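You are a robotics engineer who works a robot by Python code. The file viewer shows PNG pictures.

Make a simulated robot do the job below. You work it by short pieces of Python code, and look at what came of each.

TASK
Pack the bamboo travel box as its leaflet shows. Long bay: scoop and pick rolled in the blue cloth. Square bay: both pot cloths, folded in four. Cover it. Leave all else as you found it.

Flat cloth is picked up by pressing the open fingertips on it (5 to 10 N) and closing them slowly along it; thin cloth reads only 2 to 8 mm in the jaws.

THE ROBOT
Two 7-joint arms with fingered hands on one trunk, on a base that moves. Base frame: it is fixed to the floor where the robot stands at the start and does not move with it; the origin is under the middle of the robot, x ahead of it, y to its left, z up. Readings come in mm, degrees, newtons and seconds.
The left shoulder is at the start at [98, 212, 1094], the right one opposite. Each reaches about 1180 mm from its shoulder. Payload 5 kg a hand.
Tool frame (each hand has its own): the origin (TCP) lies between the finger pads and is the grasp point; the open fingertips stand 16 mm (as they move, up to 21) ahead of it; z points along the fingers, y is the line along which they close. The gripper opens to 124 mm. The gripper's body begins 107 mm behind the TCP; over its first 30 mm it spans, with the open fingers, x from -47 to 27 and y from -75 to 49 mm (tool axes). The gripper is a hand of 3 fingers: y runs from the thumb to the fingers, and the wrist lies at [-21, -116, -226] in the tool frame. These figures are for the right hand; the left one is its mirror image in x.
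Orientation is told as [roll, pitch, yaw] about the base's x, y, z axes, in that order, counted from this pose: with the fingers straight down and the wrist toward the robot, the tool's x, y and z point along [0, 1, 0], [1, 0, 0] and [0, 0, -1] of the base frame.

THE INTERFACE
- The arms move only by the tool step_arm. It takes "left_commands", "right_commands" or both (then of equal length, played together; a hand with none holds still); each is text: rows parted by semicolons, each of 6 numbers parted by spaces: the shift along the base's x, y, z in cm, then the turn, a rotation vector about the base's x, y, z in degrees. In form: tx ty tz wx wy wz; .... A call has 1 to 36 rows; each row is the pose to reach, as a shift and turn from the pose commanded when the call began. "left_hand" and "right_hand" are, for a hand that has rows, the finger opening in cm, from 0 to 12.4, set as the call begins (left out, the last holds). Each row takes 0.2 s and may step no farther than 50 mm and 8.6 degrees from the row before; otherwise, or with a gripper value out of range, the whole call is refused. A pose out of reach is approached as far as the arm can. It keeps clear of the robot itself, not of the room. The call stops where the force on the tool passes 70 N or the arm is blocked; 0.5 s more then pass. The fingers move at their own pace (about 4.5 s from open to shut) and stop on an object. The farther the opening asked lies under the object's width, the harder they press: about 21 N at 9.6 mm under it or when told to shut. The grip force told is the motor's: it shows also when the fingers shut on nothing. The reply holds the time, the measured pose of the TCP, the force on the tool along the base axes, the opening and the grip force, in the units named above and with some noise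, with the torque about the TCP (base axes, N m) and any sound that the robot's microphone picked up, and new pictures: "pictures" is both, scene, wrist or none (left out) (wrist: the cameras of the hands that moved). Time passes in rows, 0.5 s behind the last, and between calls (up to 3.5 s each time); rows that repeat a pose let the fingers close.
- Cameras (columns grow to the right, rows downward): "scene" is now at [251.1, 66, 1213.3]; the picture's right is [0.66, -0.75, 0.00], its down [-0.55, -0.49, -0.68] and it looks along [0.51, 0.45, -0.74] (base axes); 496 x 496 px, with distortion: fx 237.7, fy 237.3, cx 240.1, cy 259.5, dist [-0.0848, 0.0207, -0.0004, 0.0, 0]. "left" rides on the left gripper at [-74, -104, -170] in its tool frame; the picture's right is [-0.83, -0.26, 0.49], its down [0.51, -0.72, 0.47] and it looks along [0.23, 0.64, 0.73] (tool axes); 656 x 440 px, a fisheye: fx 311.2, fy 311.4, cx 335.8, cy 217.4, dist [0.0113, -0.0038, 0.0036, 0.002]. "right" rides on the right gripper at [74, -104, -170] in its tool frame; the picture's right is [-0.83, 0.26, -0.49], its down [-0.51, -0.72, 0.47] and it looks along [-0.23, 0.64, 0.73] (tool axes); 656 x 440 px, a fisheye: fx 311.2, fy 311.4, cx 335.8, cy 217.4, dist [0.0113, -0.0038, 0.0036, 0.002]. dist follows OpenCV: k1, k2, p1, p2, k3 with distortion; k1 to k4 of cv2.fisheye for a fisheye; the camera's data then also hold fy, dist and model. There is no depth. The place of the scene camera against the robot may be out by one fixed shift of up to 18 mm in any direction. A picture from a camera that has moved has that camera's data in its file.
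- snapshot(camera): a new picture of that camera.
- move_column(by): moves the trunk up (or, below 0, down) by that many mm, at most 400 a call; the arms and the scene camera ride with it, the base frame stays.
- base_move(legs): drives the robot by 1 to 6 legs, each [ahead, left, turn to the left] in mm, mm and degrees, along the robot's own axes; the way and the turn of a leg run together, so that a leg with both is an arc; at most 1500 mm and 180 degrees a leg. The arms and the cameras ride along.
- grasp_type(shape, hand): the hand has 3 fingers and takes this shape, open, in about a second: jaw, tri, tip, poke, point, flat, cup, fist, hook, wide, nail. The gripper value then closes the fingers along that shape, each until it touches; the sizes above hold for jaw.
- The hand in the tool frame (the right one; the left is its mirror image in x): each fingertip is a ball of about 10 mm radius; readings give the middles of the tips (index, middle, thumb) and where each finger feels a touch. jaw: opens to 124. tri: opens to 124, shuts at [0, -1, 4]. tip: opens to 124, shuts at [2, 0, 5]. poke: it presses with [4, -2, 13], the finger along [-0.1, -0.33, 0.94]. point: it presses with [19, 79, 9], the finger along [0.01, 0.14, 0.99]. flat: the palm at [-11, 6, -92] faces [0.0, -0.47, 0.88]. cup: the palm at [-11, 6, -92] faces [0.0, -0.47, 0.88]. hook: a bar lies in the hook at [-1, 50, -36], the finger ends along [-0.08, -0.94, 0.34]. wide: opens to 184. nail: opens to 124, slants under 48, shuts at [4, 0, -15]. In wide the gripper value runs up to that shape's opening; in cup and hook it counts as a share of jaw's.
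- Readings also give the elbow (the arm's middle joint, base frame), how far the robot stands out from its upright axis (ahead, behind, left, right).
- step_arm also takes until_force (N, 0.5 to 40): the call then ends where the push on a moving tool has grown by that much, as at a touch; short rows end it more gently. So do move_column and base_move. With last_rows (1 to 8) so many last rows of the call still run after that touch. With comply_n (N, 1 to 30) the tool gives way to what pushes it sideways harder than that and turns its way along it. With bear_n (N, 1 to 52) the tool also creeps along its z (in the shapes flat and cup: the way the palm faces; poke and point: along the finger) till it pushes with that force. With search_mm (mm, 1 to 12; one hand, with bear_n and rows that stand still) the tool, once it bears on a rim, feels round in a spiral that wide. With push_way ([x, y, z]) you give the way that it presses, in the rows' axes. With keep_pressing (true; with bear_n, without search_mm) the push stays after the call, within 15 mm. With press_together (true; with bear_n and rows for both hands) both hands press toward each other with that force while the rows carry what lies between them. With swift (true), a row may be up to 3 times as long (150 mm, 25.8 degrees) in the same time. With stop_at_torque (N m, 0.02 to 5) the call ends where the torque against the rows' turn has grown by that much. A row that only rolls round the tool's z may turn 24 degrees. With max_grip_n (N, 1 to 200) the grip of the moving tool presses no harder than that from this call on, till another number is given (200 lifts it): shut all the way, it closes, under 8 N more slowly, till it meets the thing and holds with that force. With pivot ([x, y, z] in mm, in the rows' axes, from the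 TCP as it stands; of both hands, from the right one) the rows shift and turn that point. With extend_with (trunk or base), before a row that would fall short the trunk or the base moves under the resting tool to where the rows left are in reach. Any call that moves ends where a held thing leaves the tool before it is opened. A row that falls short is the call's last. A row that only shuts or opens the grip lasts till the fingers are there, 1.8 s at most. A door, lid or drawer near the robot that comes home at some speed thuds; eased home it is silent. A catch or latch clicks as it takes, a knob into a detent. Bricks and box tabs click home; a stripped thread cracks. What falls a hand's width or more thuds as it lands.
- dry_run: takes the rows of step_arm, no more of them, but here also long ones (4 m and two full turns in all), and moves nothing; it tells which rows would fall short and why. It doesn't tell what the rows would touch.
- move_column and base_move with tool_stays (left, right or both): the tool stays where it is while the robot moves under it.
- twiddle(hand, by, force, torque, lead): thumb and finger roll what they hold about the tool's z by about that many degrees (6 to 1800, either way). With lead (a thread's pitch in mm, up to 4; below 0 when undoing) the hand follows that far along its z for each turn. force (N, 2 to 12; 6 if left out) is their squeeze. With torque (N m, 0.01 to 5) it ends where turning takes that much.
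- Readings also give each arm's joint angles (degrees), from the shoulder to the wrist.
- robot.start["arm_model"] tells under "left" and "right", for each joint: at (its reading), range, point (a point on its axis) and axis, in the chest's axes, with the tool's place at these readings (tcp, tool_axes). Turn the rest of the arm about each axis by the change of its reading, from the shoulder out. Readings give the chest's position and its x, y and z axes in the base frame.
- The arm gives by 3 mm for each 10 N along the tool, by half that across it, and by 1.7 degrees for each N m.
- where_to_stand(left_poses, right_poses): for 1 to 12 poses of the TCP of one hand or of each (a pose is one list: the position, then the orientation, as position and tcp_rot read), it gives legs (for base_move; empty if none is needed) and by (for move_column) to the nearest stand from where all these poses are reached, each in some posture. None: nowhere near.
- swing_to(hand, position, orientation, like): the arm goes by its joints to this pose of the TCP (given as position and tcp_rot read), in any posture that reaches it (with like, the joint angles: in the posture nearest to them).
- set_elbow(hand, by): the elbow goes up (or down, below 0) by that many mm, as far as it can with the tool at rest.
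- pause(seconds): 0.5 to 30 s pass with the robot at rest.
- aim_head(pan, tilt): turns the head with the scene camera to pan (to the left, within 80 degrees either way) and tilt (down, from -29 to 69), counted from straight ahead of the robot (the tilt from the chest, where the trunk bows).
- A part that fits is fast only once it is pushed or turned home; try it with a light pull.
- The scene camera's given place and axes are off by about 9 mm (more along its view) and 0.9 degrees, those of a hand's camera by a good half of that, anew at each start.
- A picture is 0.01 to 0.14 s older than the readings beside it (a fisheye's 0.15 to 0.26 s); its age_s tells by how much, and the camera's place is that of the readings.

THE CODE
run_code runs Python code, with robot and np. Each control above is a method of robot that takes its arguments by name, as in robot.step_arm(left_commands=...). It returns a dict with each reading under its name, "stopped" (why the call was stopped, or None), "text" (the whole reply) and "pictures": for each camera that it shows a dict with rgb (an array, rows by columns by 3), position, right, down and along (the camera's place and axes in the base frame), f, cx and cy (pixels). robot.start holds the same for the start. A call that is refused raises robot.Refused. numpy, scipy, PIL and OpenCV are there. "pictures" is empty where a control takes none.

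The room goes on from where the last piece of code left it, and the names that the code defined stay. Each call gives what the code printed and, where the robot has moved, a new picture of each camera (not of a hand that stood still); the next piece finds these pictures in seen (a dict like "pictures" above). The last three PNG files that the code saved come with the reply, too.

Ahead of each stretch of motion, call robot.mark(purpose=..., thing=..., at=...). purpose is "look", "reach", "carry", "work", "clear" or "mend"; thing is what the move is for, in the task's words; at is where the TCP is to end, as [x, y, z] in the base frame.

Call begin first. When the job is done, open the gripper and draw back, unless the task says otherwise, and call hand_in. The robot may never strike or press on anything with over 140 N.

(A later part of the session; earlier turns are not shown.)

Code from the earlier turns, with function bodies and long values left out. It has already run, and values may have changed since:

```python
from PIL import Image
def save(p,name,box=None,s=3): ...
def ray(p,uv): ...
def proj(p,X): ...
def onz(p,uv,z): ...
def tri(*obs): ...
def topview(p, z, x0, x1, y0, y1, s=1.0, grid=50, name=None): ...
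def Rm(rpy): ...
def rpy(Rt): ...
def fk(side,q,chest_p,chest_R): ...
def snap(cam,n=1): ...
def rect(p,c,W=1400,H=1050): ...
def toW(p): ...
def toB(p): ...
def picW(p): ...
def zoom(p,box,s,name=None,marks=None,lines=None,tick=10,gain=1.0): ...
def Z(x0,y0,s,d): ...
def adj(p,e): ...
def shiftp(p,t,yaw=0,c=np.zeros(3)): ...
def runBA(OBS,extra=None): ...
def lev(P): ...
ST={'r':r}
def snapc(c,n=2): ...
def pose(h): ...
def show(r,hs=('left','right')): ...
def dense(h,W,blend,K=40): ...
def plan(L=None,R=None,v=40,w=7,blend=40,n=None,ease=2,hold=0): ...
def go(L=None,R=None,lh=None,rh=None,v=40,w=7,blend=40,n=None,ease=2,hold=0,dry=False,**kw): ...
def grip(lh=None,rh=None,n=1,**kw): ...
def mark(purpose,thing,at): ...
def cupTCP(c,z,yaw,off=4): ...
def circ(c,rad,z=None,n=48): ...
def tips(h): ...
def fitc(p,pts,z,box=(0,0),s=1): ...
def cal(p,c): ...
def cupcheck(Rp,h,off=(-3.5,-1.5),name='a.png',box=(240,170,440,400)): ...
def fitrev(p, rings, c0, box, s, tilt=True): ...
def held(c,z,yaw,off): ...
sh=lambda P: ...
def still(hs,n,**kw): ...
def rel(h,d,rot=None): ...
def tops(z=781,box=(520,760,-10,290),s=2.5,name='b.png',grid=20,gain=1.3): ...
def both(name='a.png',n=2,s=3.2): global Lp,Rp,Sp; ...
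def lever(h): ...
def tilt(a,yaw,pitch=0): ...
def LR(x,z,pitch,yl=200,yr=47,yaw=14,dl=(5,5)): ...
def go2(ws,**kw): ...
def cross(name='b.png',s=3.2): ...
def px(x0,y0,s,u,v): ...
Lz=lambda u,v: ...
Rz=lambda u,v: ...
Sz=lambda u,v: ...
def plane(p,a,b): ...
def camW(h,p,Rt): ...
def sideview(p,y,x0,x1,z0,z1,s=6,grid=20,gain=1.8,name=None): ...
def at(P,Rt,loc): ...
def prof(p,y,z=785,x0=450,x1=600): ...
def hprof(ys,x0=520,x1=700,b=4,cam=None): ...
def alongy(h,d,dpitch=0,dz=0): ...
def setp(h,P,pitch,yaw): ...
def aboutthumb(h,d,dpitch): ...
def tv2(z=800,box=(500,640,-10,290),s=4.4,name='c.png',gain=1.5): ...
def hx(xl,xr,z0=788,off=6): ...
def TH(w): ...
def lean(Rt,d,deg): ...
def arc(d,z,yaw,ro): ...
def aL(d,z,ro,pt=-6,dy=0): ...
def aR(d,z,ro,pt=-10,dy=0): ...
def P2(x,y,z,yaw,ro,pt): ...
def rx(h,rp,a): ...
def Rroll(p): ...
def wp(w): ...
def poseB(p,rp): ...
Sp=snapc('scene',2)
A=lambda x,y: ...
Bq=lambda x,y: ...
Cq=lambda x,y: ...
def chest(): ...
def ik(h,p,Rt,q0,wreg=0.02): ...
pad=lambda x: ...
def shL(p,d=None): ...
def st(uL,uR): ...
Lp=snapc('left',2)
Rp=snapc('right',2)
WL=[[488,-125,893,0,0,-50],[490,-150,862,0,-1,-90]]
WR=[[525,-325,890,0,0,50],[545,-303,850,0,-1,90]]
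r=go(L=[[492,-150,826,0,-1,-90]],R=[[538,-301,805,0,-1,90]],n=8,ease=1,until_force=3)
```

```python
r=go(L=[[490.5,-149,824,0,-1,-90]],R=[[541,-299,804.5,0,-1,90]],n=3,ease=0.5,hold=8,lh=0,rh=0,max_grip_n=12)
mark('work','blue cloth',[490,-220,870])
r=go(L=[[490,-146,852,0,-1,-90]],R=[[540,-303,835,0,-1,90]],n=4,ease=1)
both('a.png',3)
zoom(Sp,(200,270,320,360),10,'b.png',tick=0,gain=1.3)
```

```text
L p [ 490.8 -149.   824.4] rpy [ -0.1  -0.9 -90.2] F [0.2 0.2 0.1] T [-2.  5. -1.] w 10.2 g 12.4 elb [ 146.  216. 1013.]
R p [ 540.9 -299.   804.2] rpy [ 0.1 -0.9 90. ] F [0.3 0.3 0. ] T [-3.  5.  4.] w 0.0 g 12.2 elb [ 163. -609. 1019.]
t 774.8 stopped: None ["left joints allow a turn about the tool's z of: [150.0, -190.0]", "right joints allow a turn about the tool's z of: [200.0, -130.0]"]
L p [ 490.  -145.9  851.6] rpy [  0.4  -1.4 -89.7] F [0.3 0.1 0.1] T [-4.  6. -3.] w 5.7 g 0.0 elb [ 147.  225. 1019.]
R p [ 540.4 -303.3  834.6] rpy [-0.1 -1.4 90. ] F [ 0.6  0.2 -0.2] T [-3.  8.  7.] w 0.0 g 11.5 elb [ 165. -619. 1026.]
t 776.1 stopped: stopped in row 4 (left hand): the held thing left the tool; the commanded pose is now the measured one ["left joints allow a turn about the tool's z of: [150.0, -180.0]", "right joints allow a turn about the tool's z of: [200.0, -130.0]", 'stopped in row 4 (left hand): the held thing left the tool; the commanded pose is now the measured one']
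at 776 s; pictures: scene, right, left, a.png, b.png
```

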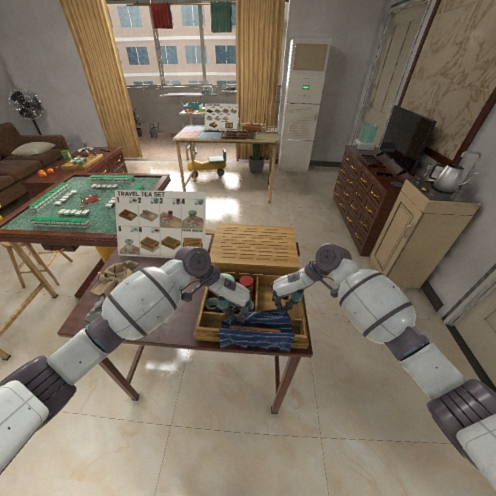

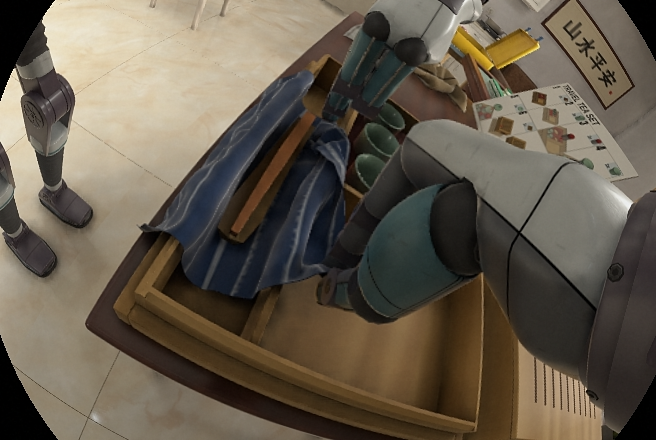

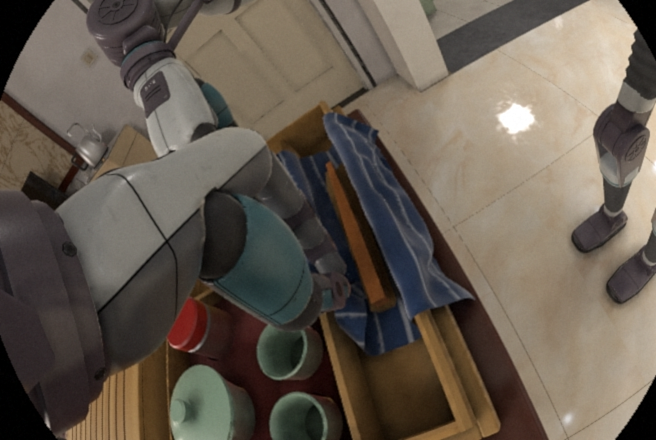

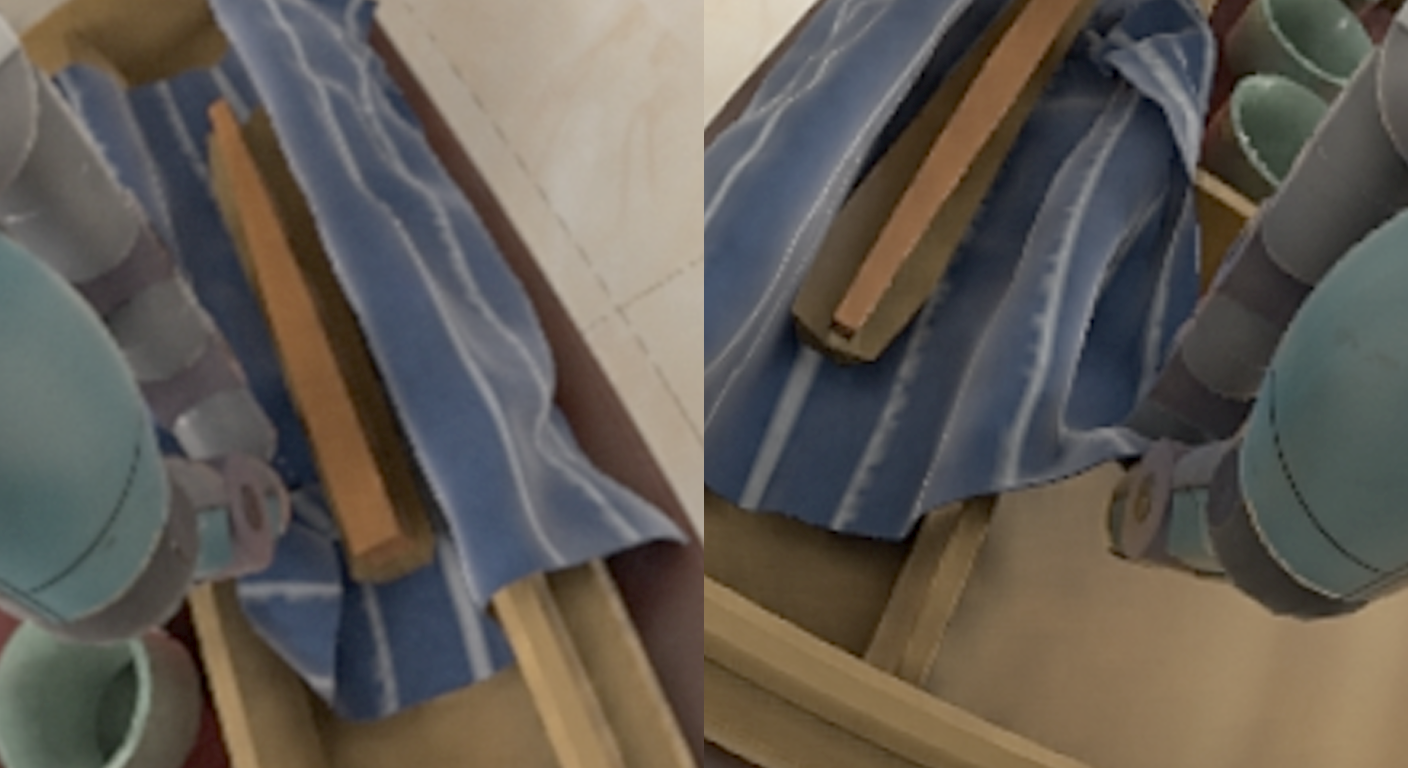

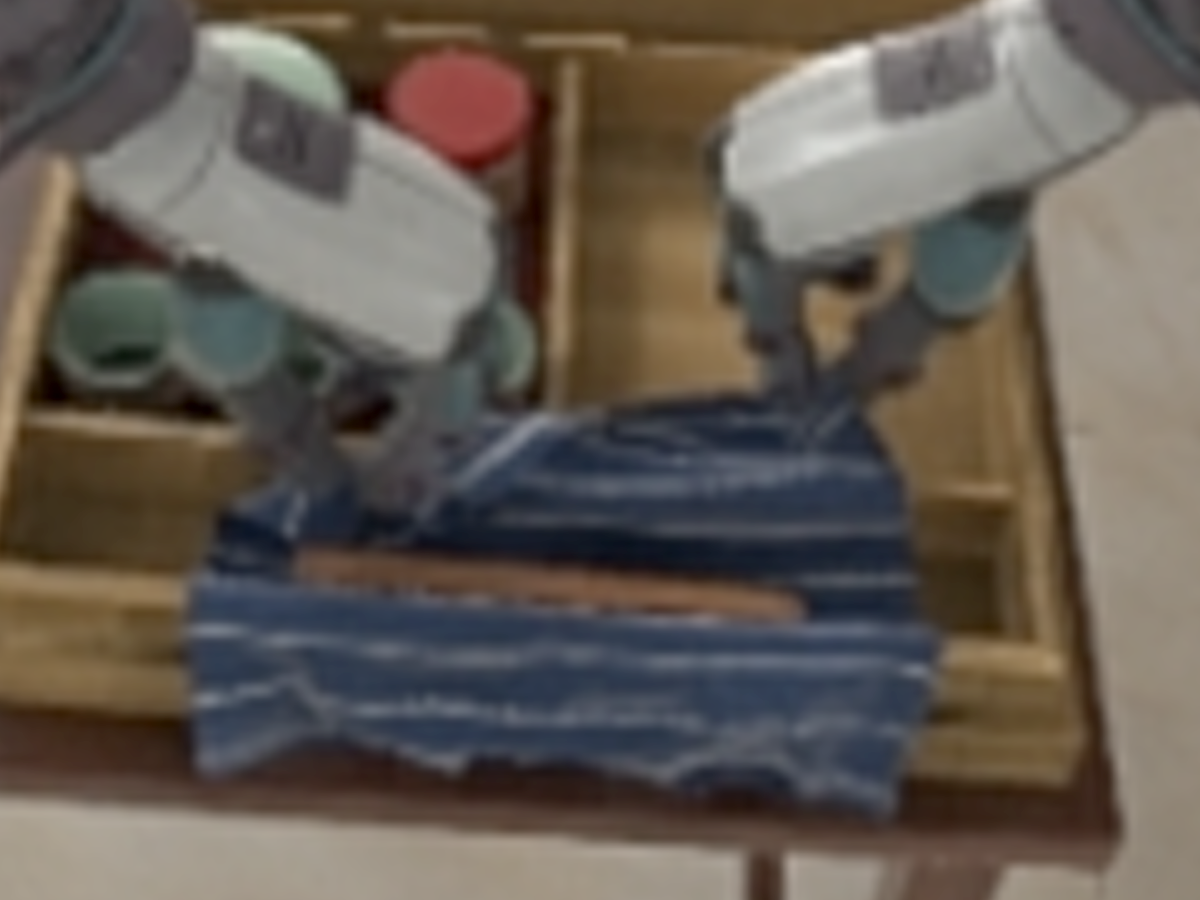

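```python
a=zoom(Lp,(300,240,420,370),6,tick=10,gain=2.0); b=zoom(Rp,(280,90,370,200),7,tick=10,gain=2.0)
H=max(a.shape[0],b.shape[0])
Image.fromarray(np.hstack([pad(a),pad(b)])).save('a.png'); print(ST['r']['left_fingertips'],ST['r']['right_fingertips'])
```

```text
[[-3.6, 11.8, 5.1], [12.6, -4.3, -57.4], [-0.6, -11.3, 3.5]] [[4.3, 7.3, 5.9], [-12.1, -2.9, -71.6], [0.4, -9.9, 3.7]]
at 776 s; pictures: a.png
```

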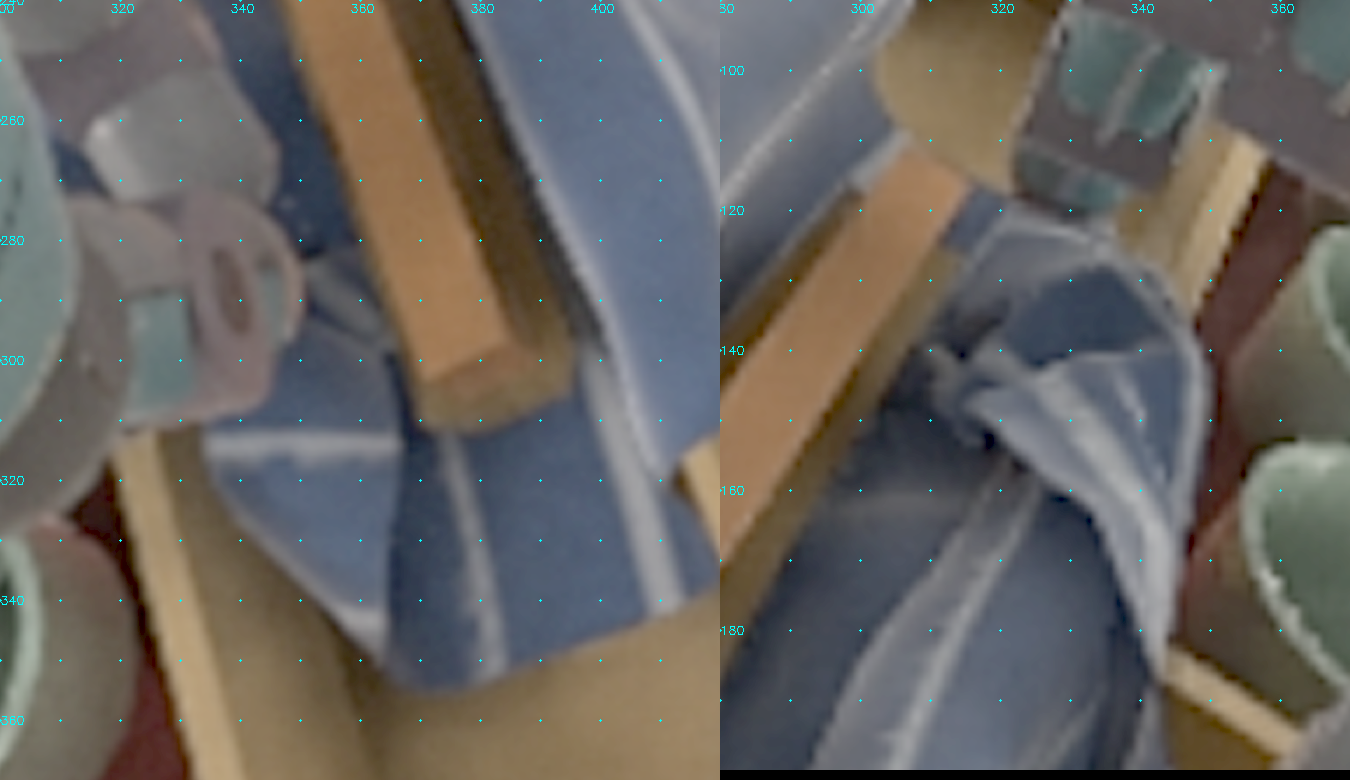

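```python
mark('mend','blue cloth',[491,-146,817])
r=go(L=[[491,-158,853,0,-1,-90]],n=2,ease=0.5,hold=6,lh=54)
r=go(L=[[491,-159,818,0,-1,-90]],n=7,ease=1,until_force=3)
both('a.png',2)
```

```text
L p [ 491.  -157.9  852.8] rpy [ -0.1  -1.  -90.2] F [0.4 0.2 0.1] T [-5.  6. -2.] w 50.9 g 0.1 elb [ 155.  215. 1019.]
t 777.8 stopped: None ["left joints allow a turn about the tool's z of: [150.0, -180.0]"]
L p [ 491.9 -158.5  819.1] rpy [  0.3  -0.9 -89.7] F [-0.   0.3  0. ] T [-5.  0.  1.] w 51.0 g 0.2 elb [ 146.  210. 1010.]
t 780.6 stopped: None ["left joints allow a turn about the tool's z of: [150.0, -190.0]"]
at 781 s; pictures: scene, left, a.png
```

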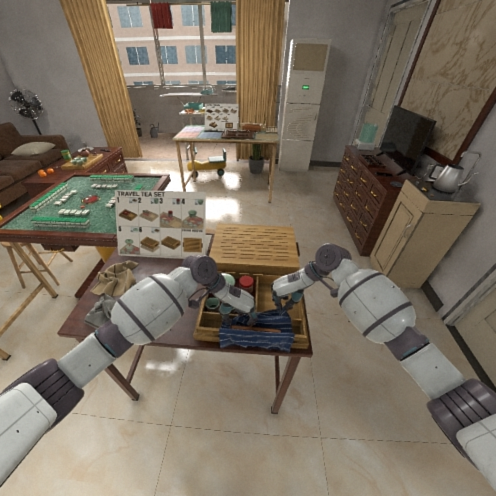

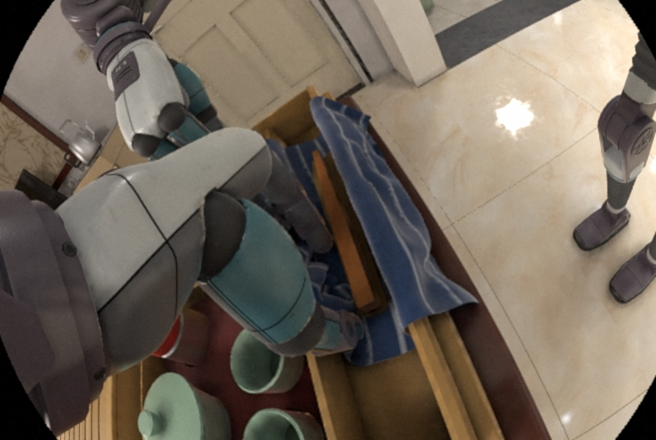

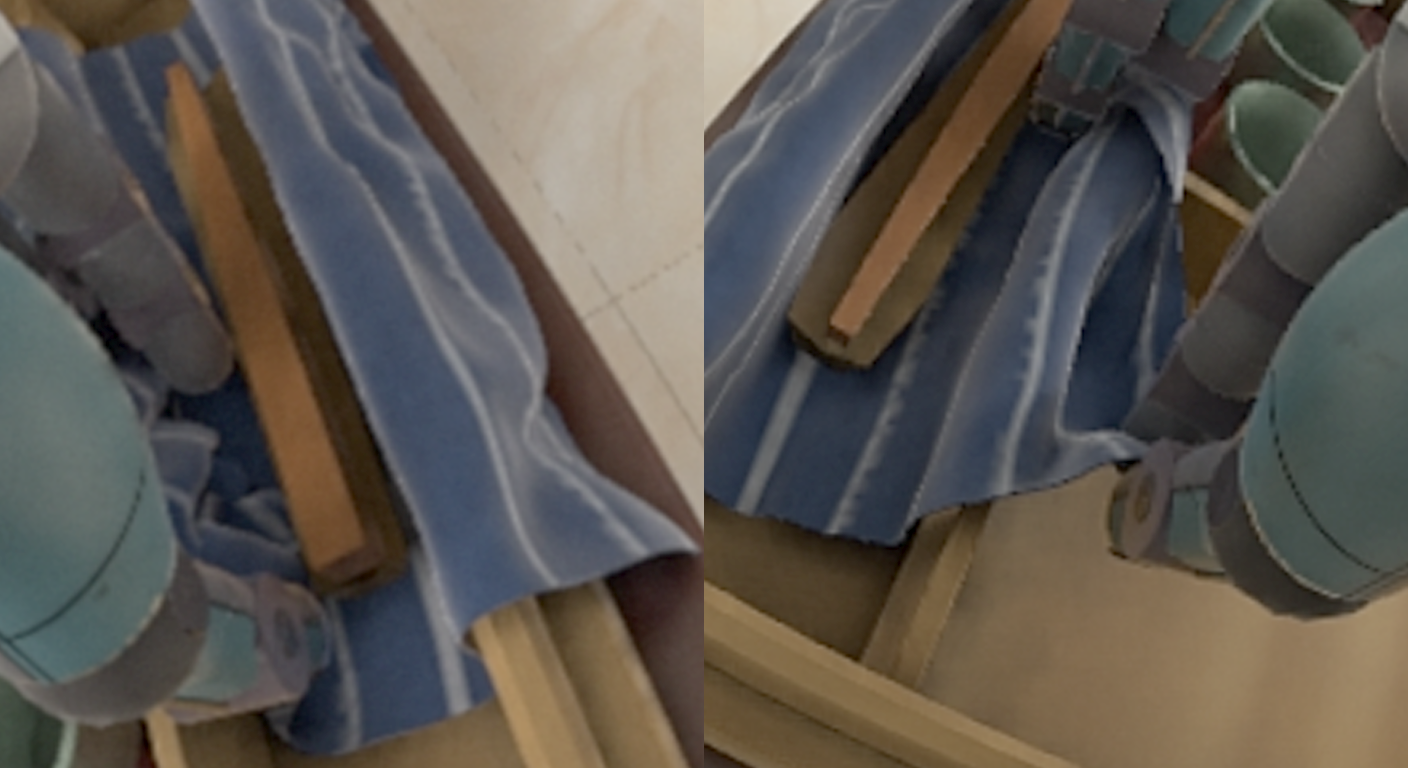

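```python
r=go(L=[[491,-148,816,0,-1,-90]],n=8,ease=0.5,hold=5,lh=0,max_grip_n=16)
print(r['left_fingertips'])
mark('work','blue cloth',[490,-220,870])
r=go(L=[[491,-145,850,0,-1,-90]],n=5,ease=1)
both('a.png',3)
zoom(Sp,(200,270,320,360),10,'b.png',tick=0,gain=1.3)
```

```text
L p [ 490.7 -148.8  816.1] rpy [ -0.2  -0.9 -90.2] F [0.3 0.  0.1] T [ 0.  5. -3.] w 0.0 g 10.9 elb [ 145.  215. 1012.]
t 783.6 stopped: None ["left joints allow a turn about the tool's z of: [140.0, -190.0]"]
[[-4.1, 7.4, 5.8], [13.0, -3.8, -67.9], [0.9, -10.0, 4.9]]
L p [ 491.  -144.8  850. ] rpy [  0.   -1.1 -89.9] F [ 0.4 -0.1 -0.1] T [ 0.  7. -3.] w 0.0 g 15.8 elb [ 149.  223. 1020.]
t 785.3 stopped: None ["left joints allow a turn about the tool's z of: [150.0, -180.0]"]
at 787 s; pictures: scene, left, a.png, b.png
```

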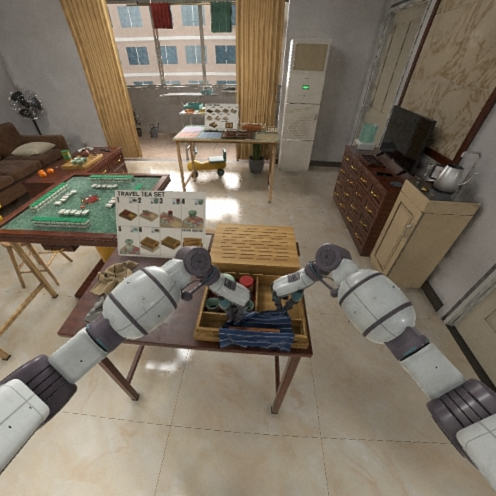

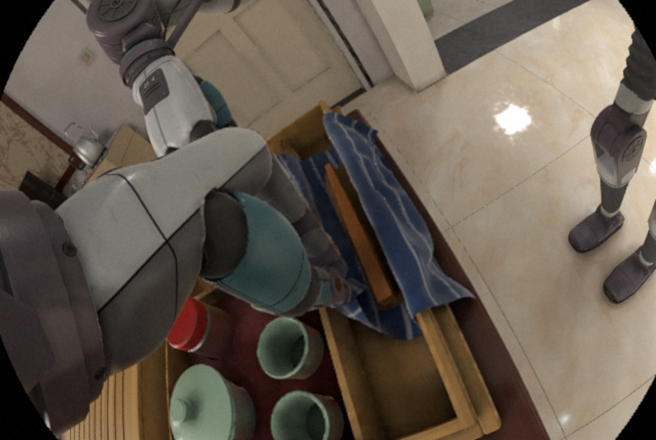

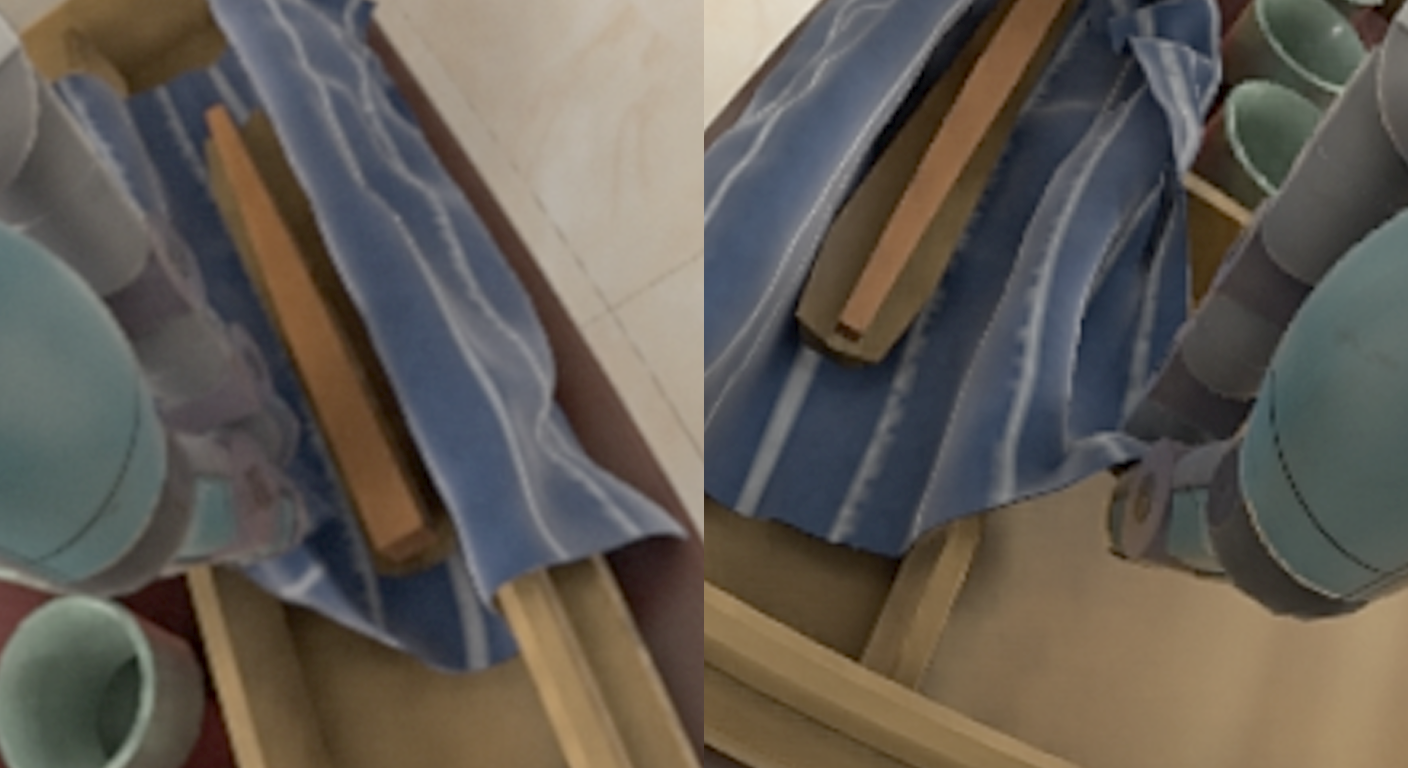

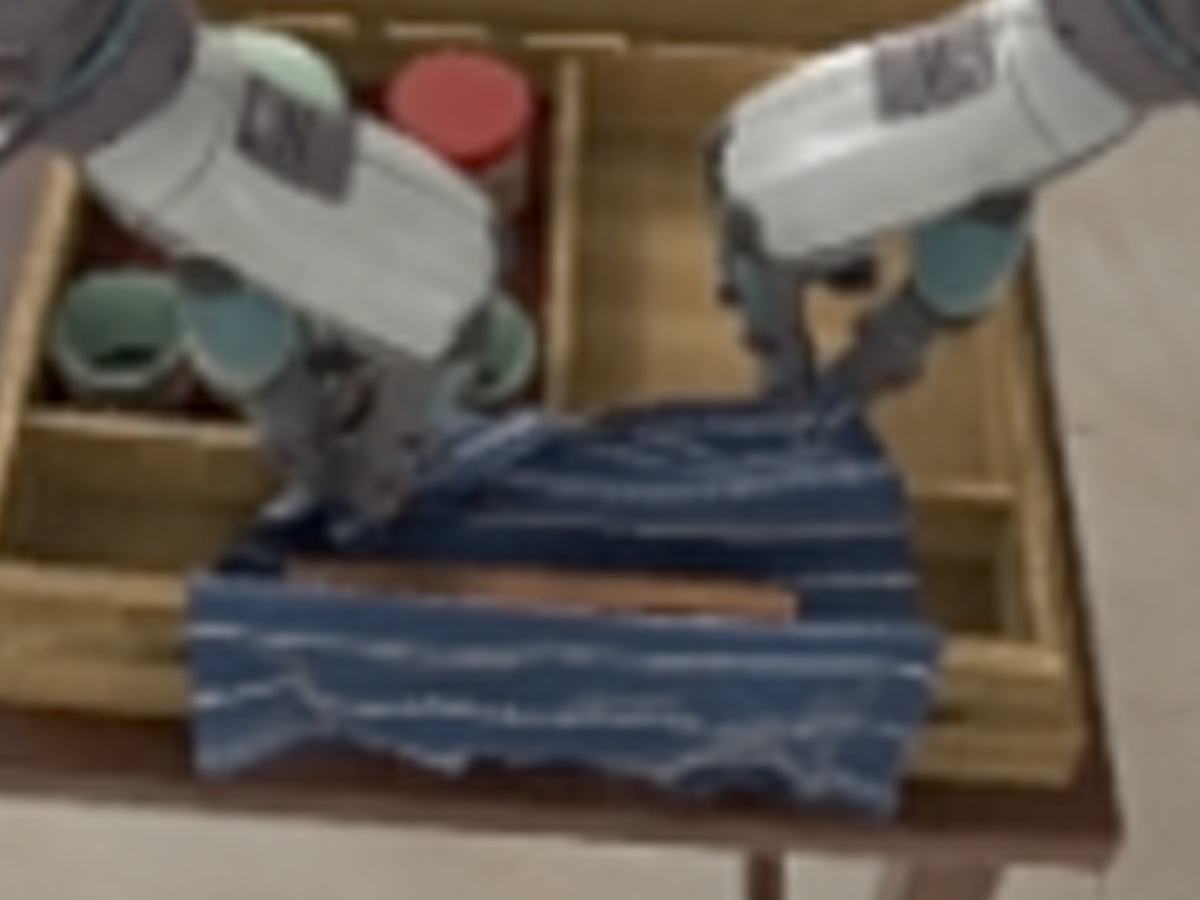

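```python
r=robot.snapshot(camera='left'); print(r['text'][:1500])
both('a.png',2)
a=zoom(Lp,(280,220,420,370),5,tick=10,gain=2.0); b=zoom(Rp,(280,70,370,200),6,tick=10,gain=2.0)
H=max(a.shape[0],b.shape[0])
Image.fromarray(np.hstack([pad(a),pad(b)])).save('b.png')
```

```text
taken
at 792 s; pictures: a.png, b.png
```

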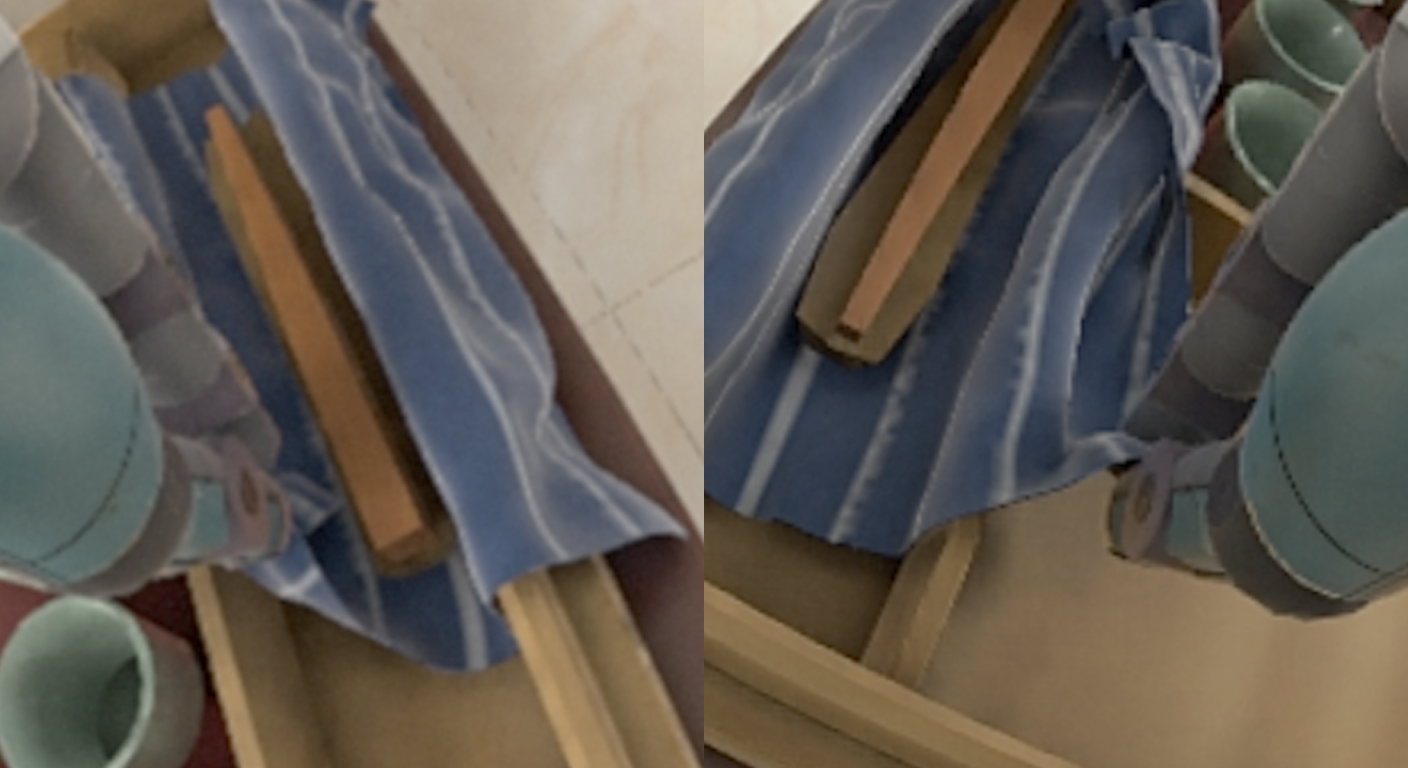

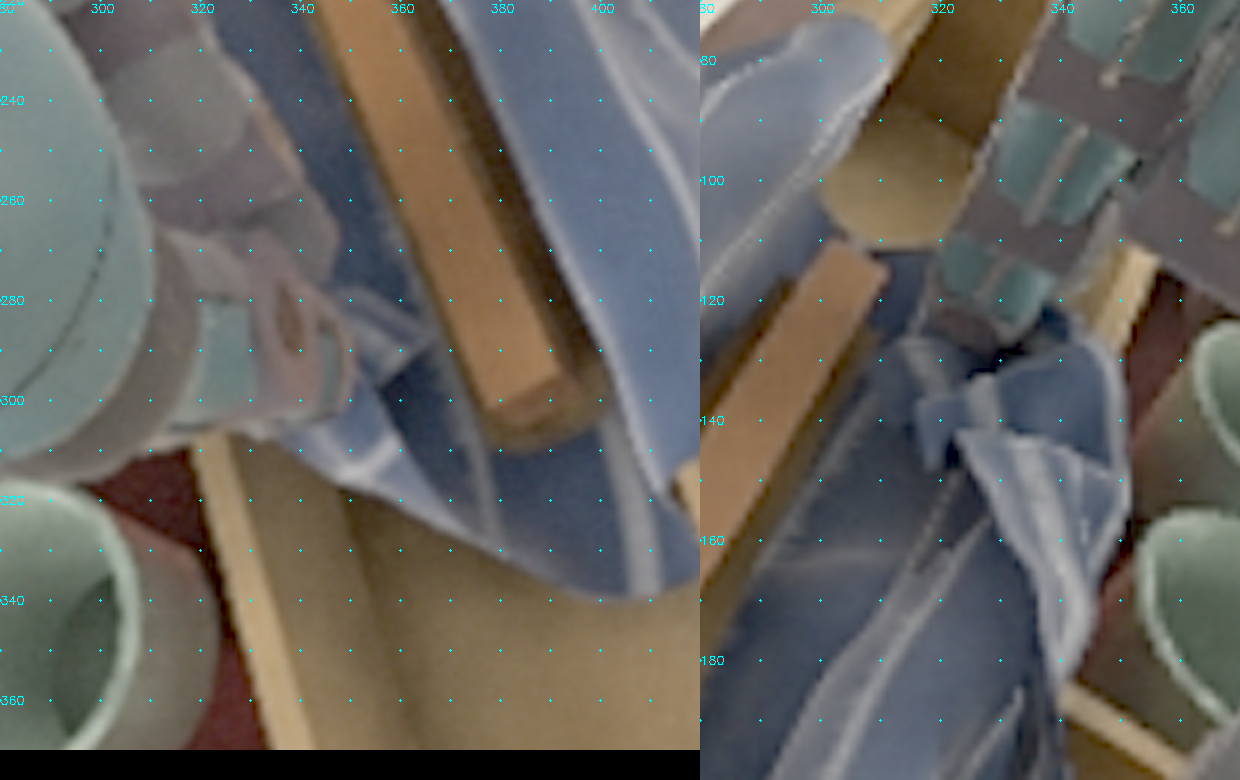

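```python
r=go(L=[[490,-130,862,0,-1,-90],[484,-110,868,0,-1,-90]],R=[[525,-312,862,0,-1,90],[487,-322,876,0,-1,90]],v=14,blend=15)
print(r['left_fingertips'],r['right_fingertips'])
both('a.png',2)
zoom(Sp,(200,270,320,360),10,'b.png',tick=0,gain=1.3)
```

```text
L p [ 484.2 -109.9  867.6] rpy [  0.   -1.1 -90. ] F [ 0.4 -0.3 -0.4] T [-3.  7. -3.] w 0.0 g 15.6 elb [ 137.  250. 1030.]
R p [ 486.8 -322.1  875.8] rpy [-0.1 -1.1 90. ] F [ 0.4  0.6 -0.5] T [-5.  5.  7.] w 0.0 g 12.1 elb [ 129. -661. 1029.]
t 798.1 stopped: None ["left joints allow a turn about the tool's z of: [150.0, -190.0]", "right joints allow a turn about the tool's z of: [190.0, -150.0]"]
[[-4.0, 8.6, 6.1], [12.7, -2.5, -71.0], [0.5, -9.0, 5.5]] [[4.3, 7.3, 5.9], [-12.1, -2.9, -71.6], [0.4, -9.9, 3.7]]
at 798 s; pictures: scene, right, left, a.png, b.png
```

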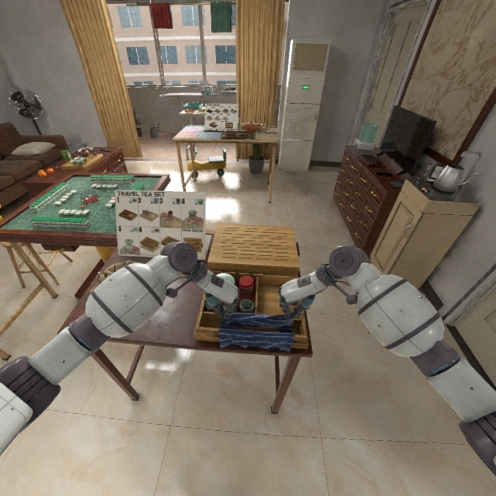

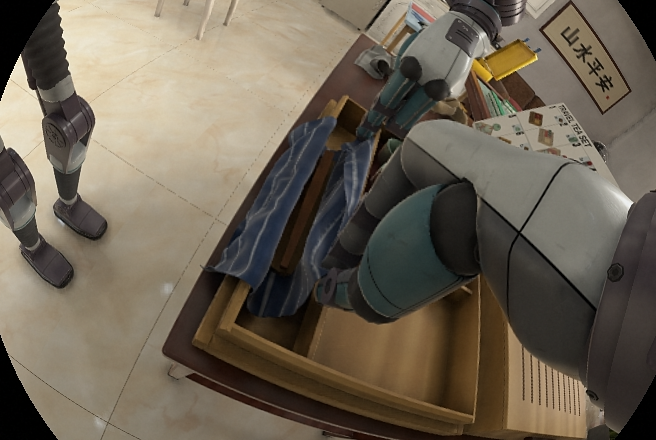

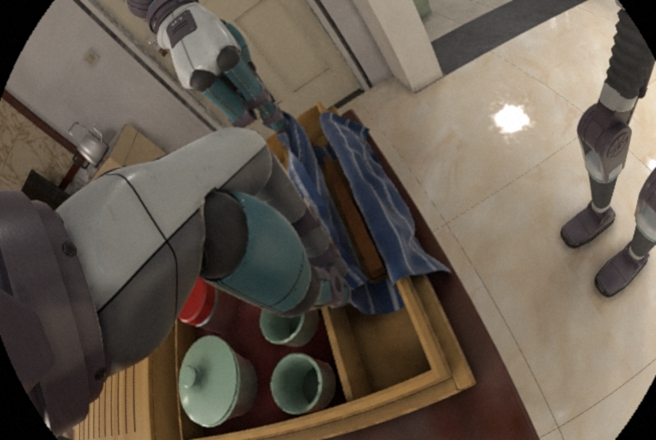

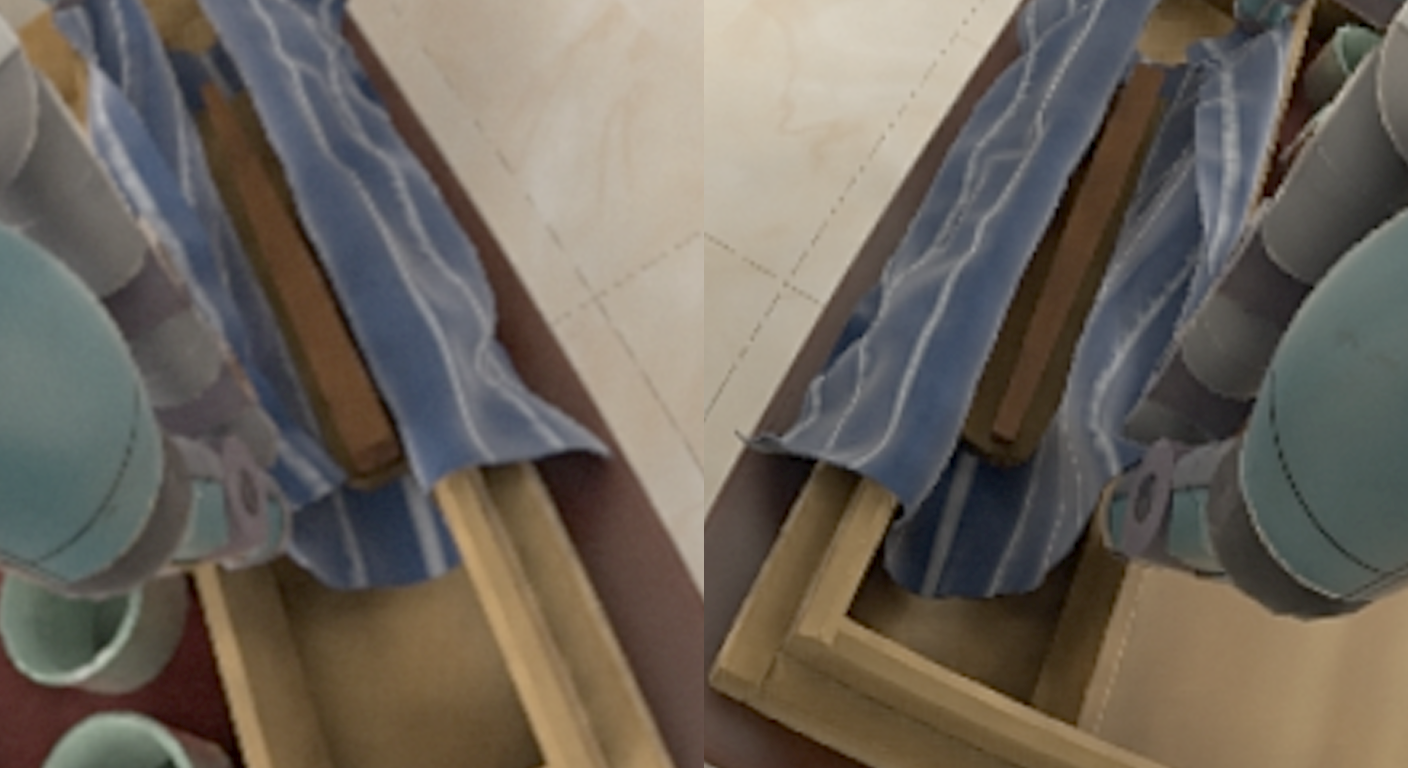

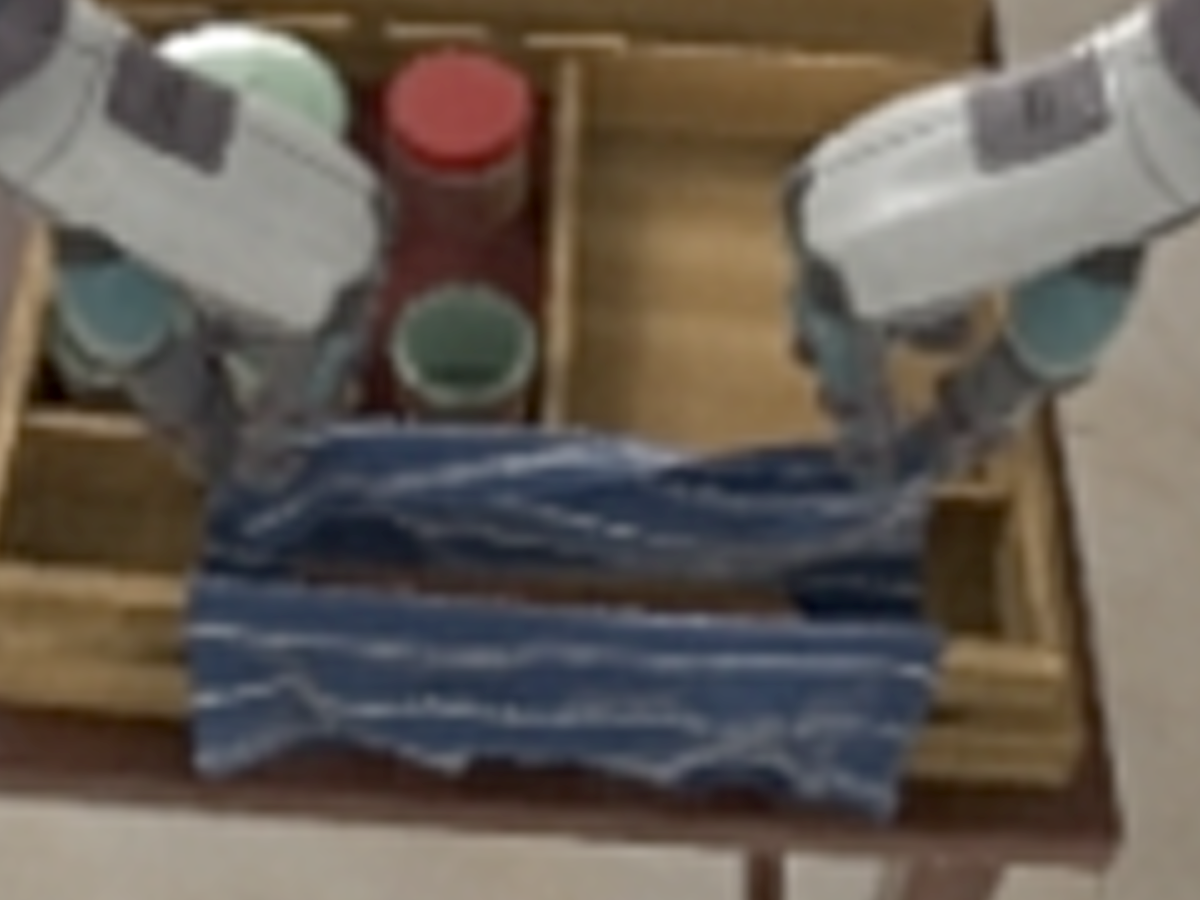

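```python
mark('work','blue cloth',[462,-218,828])
r=go(L=[[482,-104,884,0,-1,-90],[464,-103,876,0,-1,-90]],R=[[480,-328,894,0,-1,90],[457,-329,884,0,-1,90]],v=12,blend=10)
both('a.png',2)
zoom(Sp,(200,270,320,360),10,'b.png',tick=0,gain=1.3)
```

```text
L p [ 463.5 -103.2  876.5] rpy [  0.1  -1.1 -90. ] F [-0.5 -7.2  0.3] T [10.  5. -5.] w 0.0 g 15.4 elb [ 124.  265. 1031.]
R p [ 457.2 -328.9  884.9] rpy [-0.3 -0.9 89.9] F [ 0.7  2.3 -0.4] T [7. 7. 5.] w 0.0 g 12.1 elb [ 109. -681. 1030.]
t 799.6 stopped: None ["left joints allow a turn about the tool's z of: [150.0, -180.0]", "right joints allow a turn about the tool's z of: [190.0, -150.0]"]
at 800 s; pictures: scene, right, left, a.png, b.png
```

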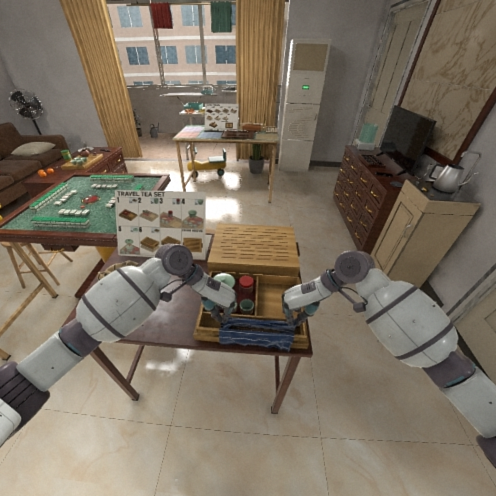

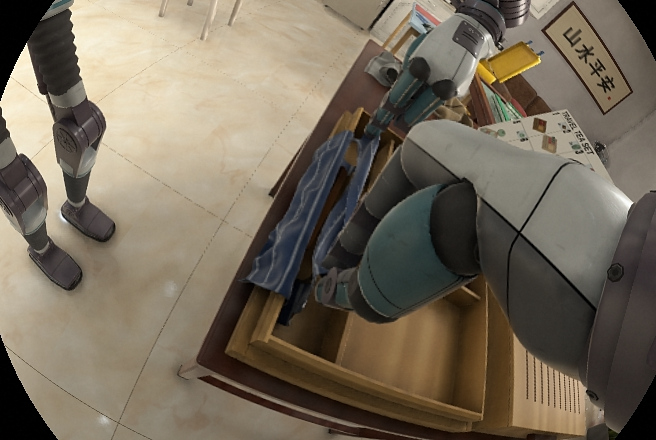

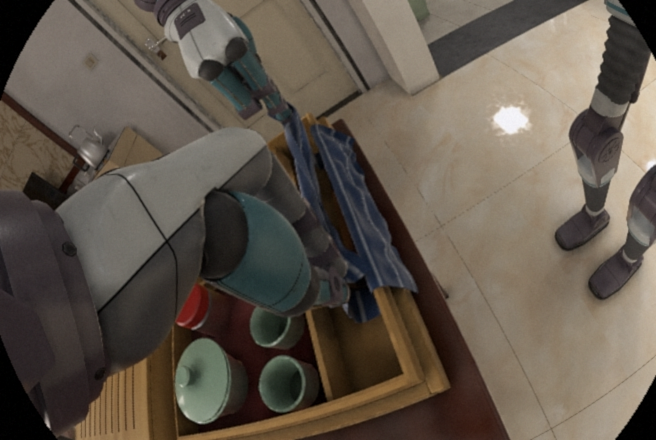

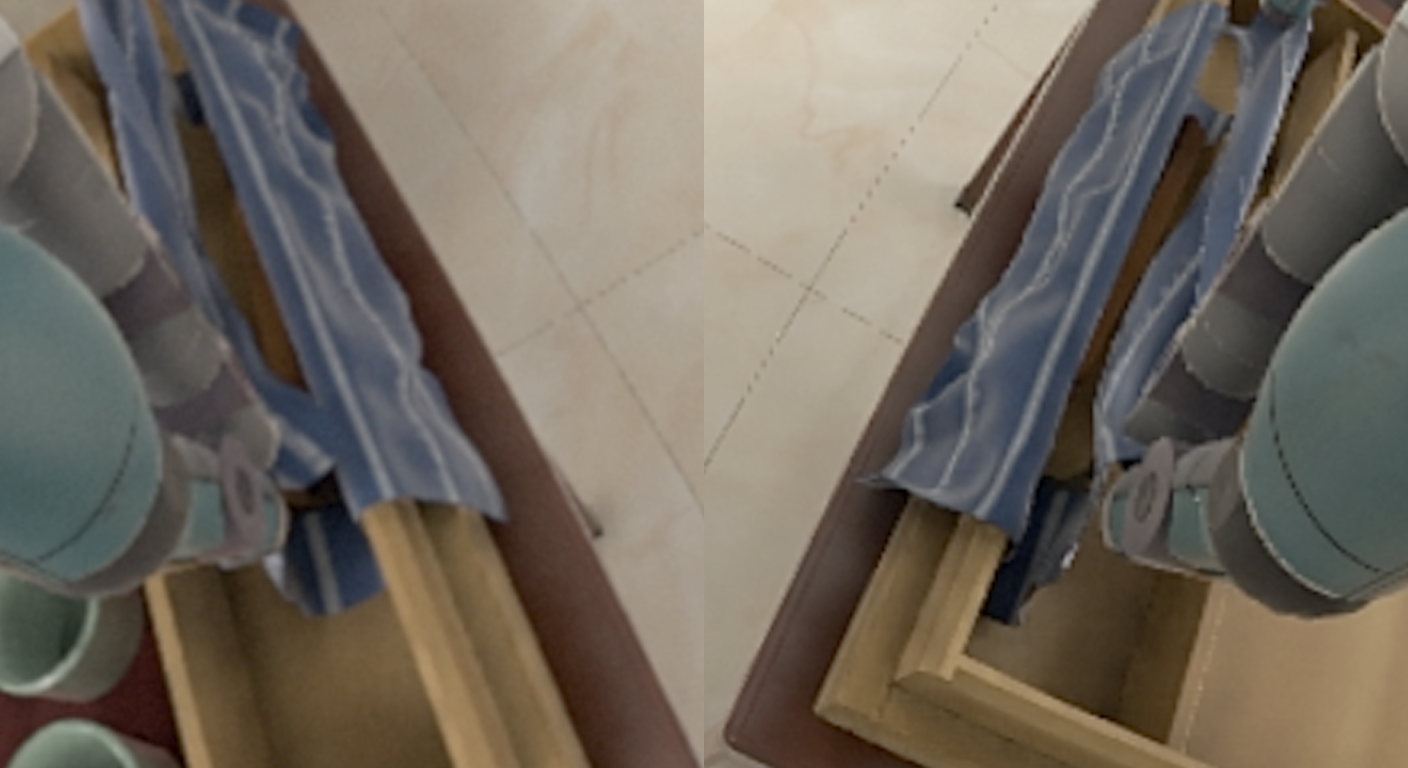

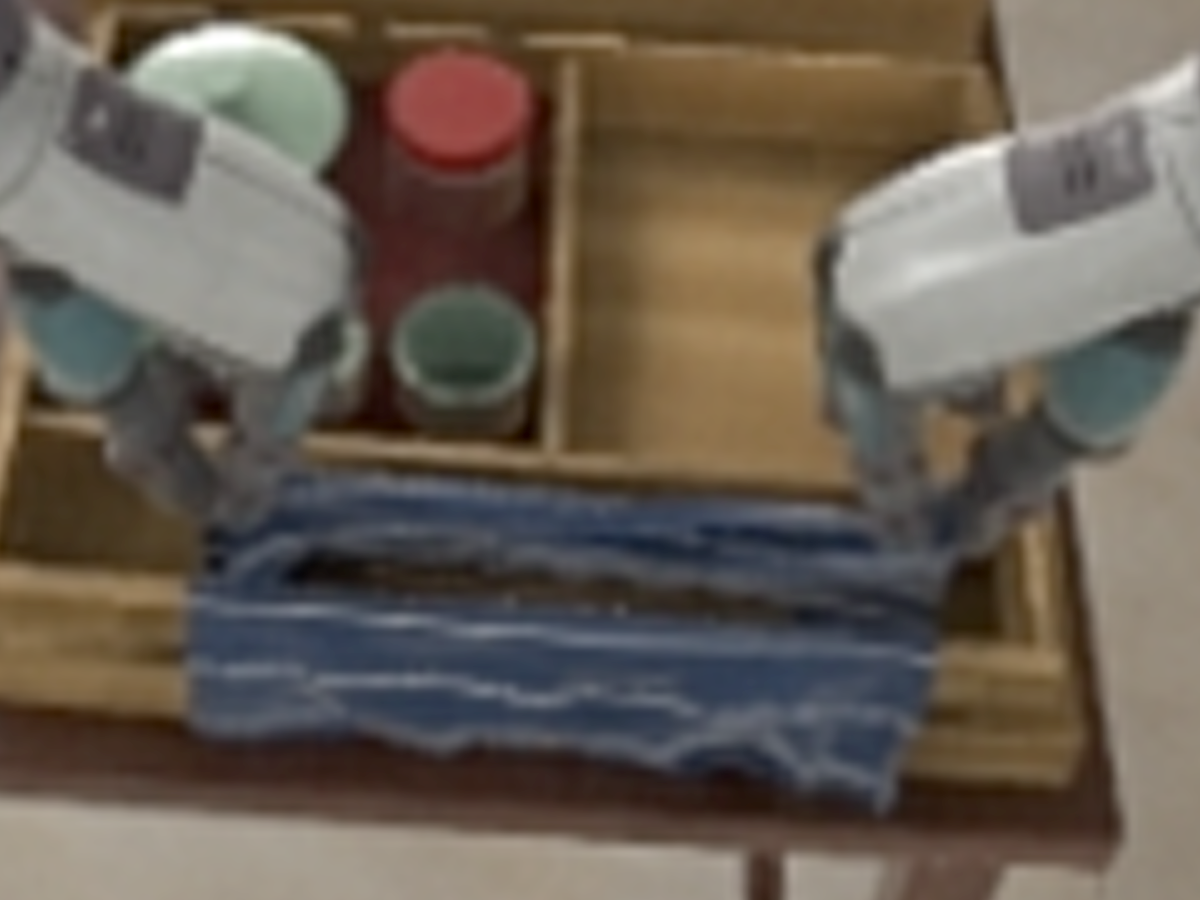

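```python
r=go(L=[[505,-106,879,0,-1,-90],[542,-106,868,0,-1,-90]],R=[[500,-327,886,0,-1,90],[540,-327,873,0,-1,90]],v=12,blend=20)
both('a.png',2)
zoom(Sp,(200,270,320,360),10,'b.png',tick=0,gain=1.3)
tv2(805,(400,560,-380,-60),4.0,'c.png',gain=1.8)
```

```text
L p [ 541.7 -105.9  867.8] rpy [  0.   -1.2 -90. ] F [-0.1 -0.9 -0.3] T [-4.  3.  0.] w 0.0 g 16.0 elb [ 176.  225. 1042.]
R p [ 539.6 -327.   872.6] rpy [ 0.3 -0.9 90. ] F [ 0.4  1.1 -0.3] T [-3.  8.  6.] w 0.0 g 11.8 elb [ 167. -638. 1040.]
t 802.4 stopped: None ["left joints allow a turn about the tool's z of: [140.0, -190.0]", "right joints allow a turn about the tool's z of: [190.0, -130.0]"]
at 802 s; pictures: scene, right, left, a.png, b.png, c.png
```

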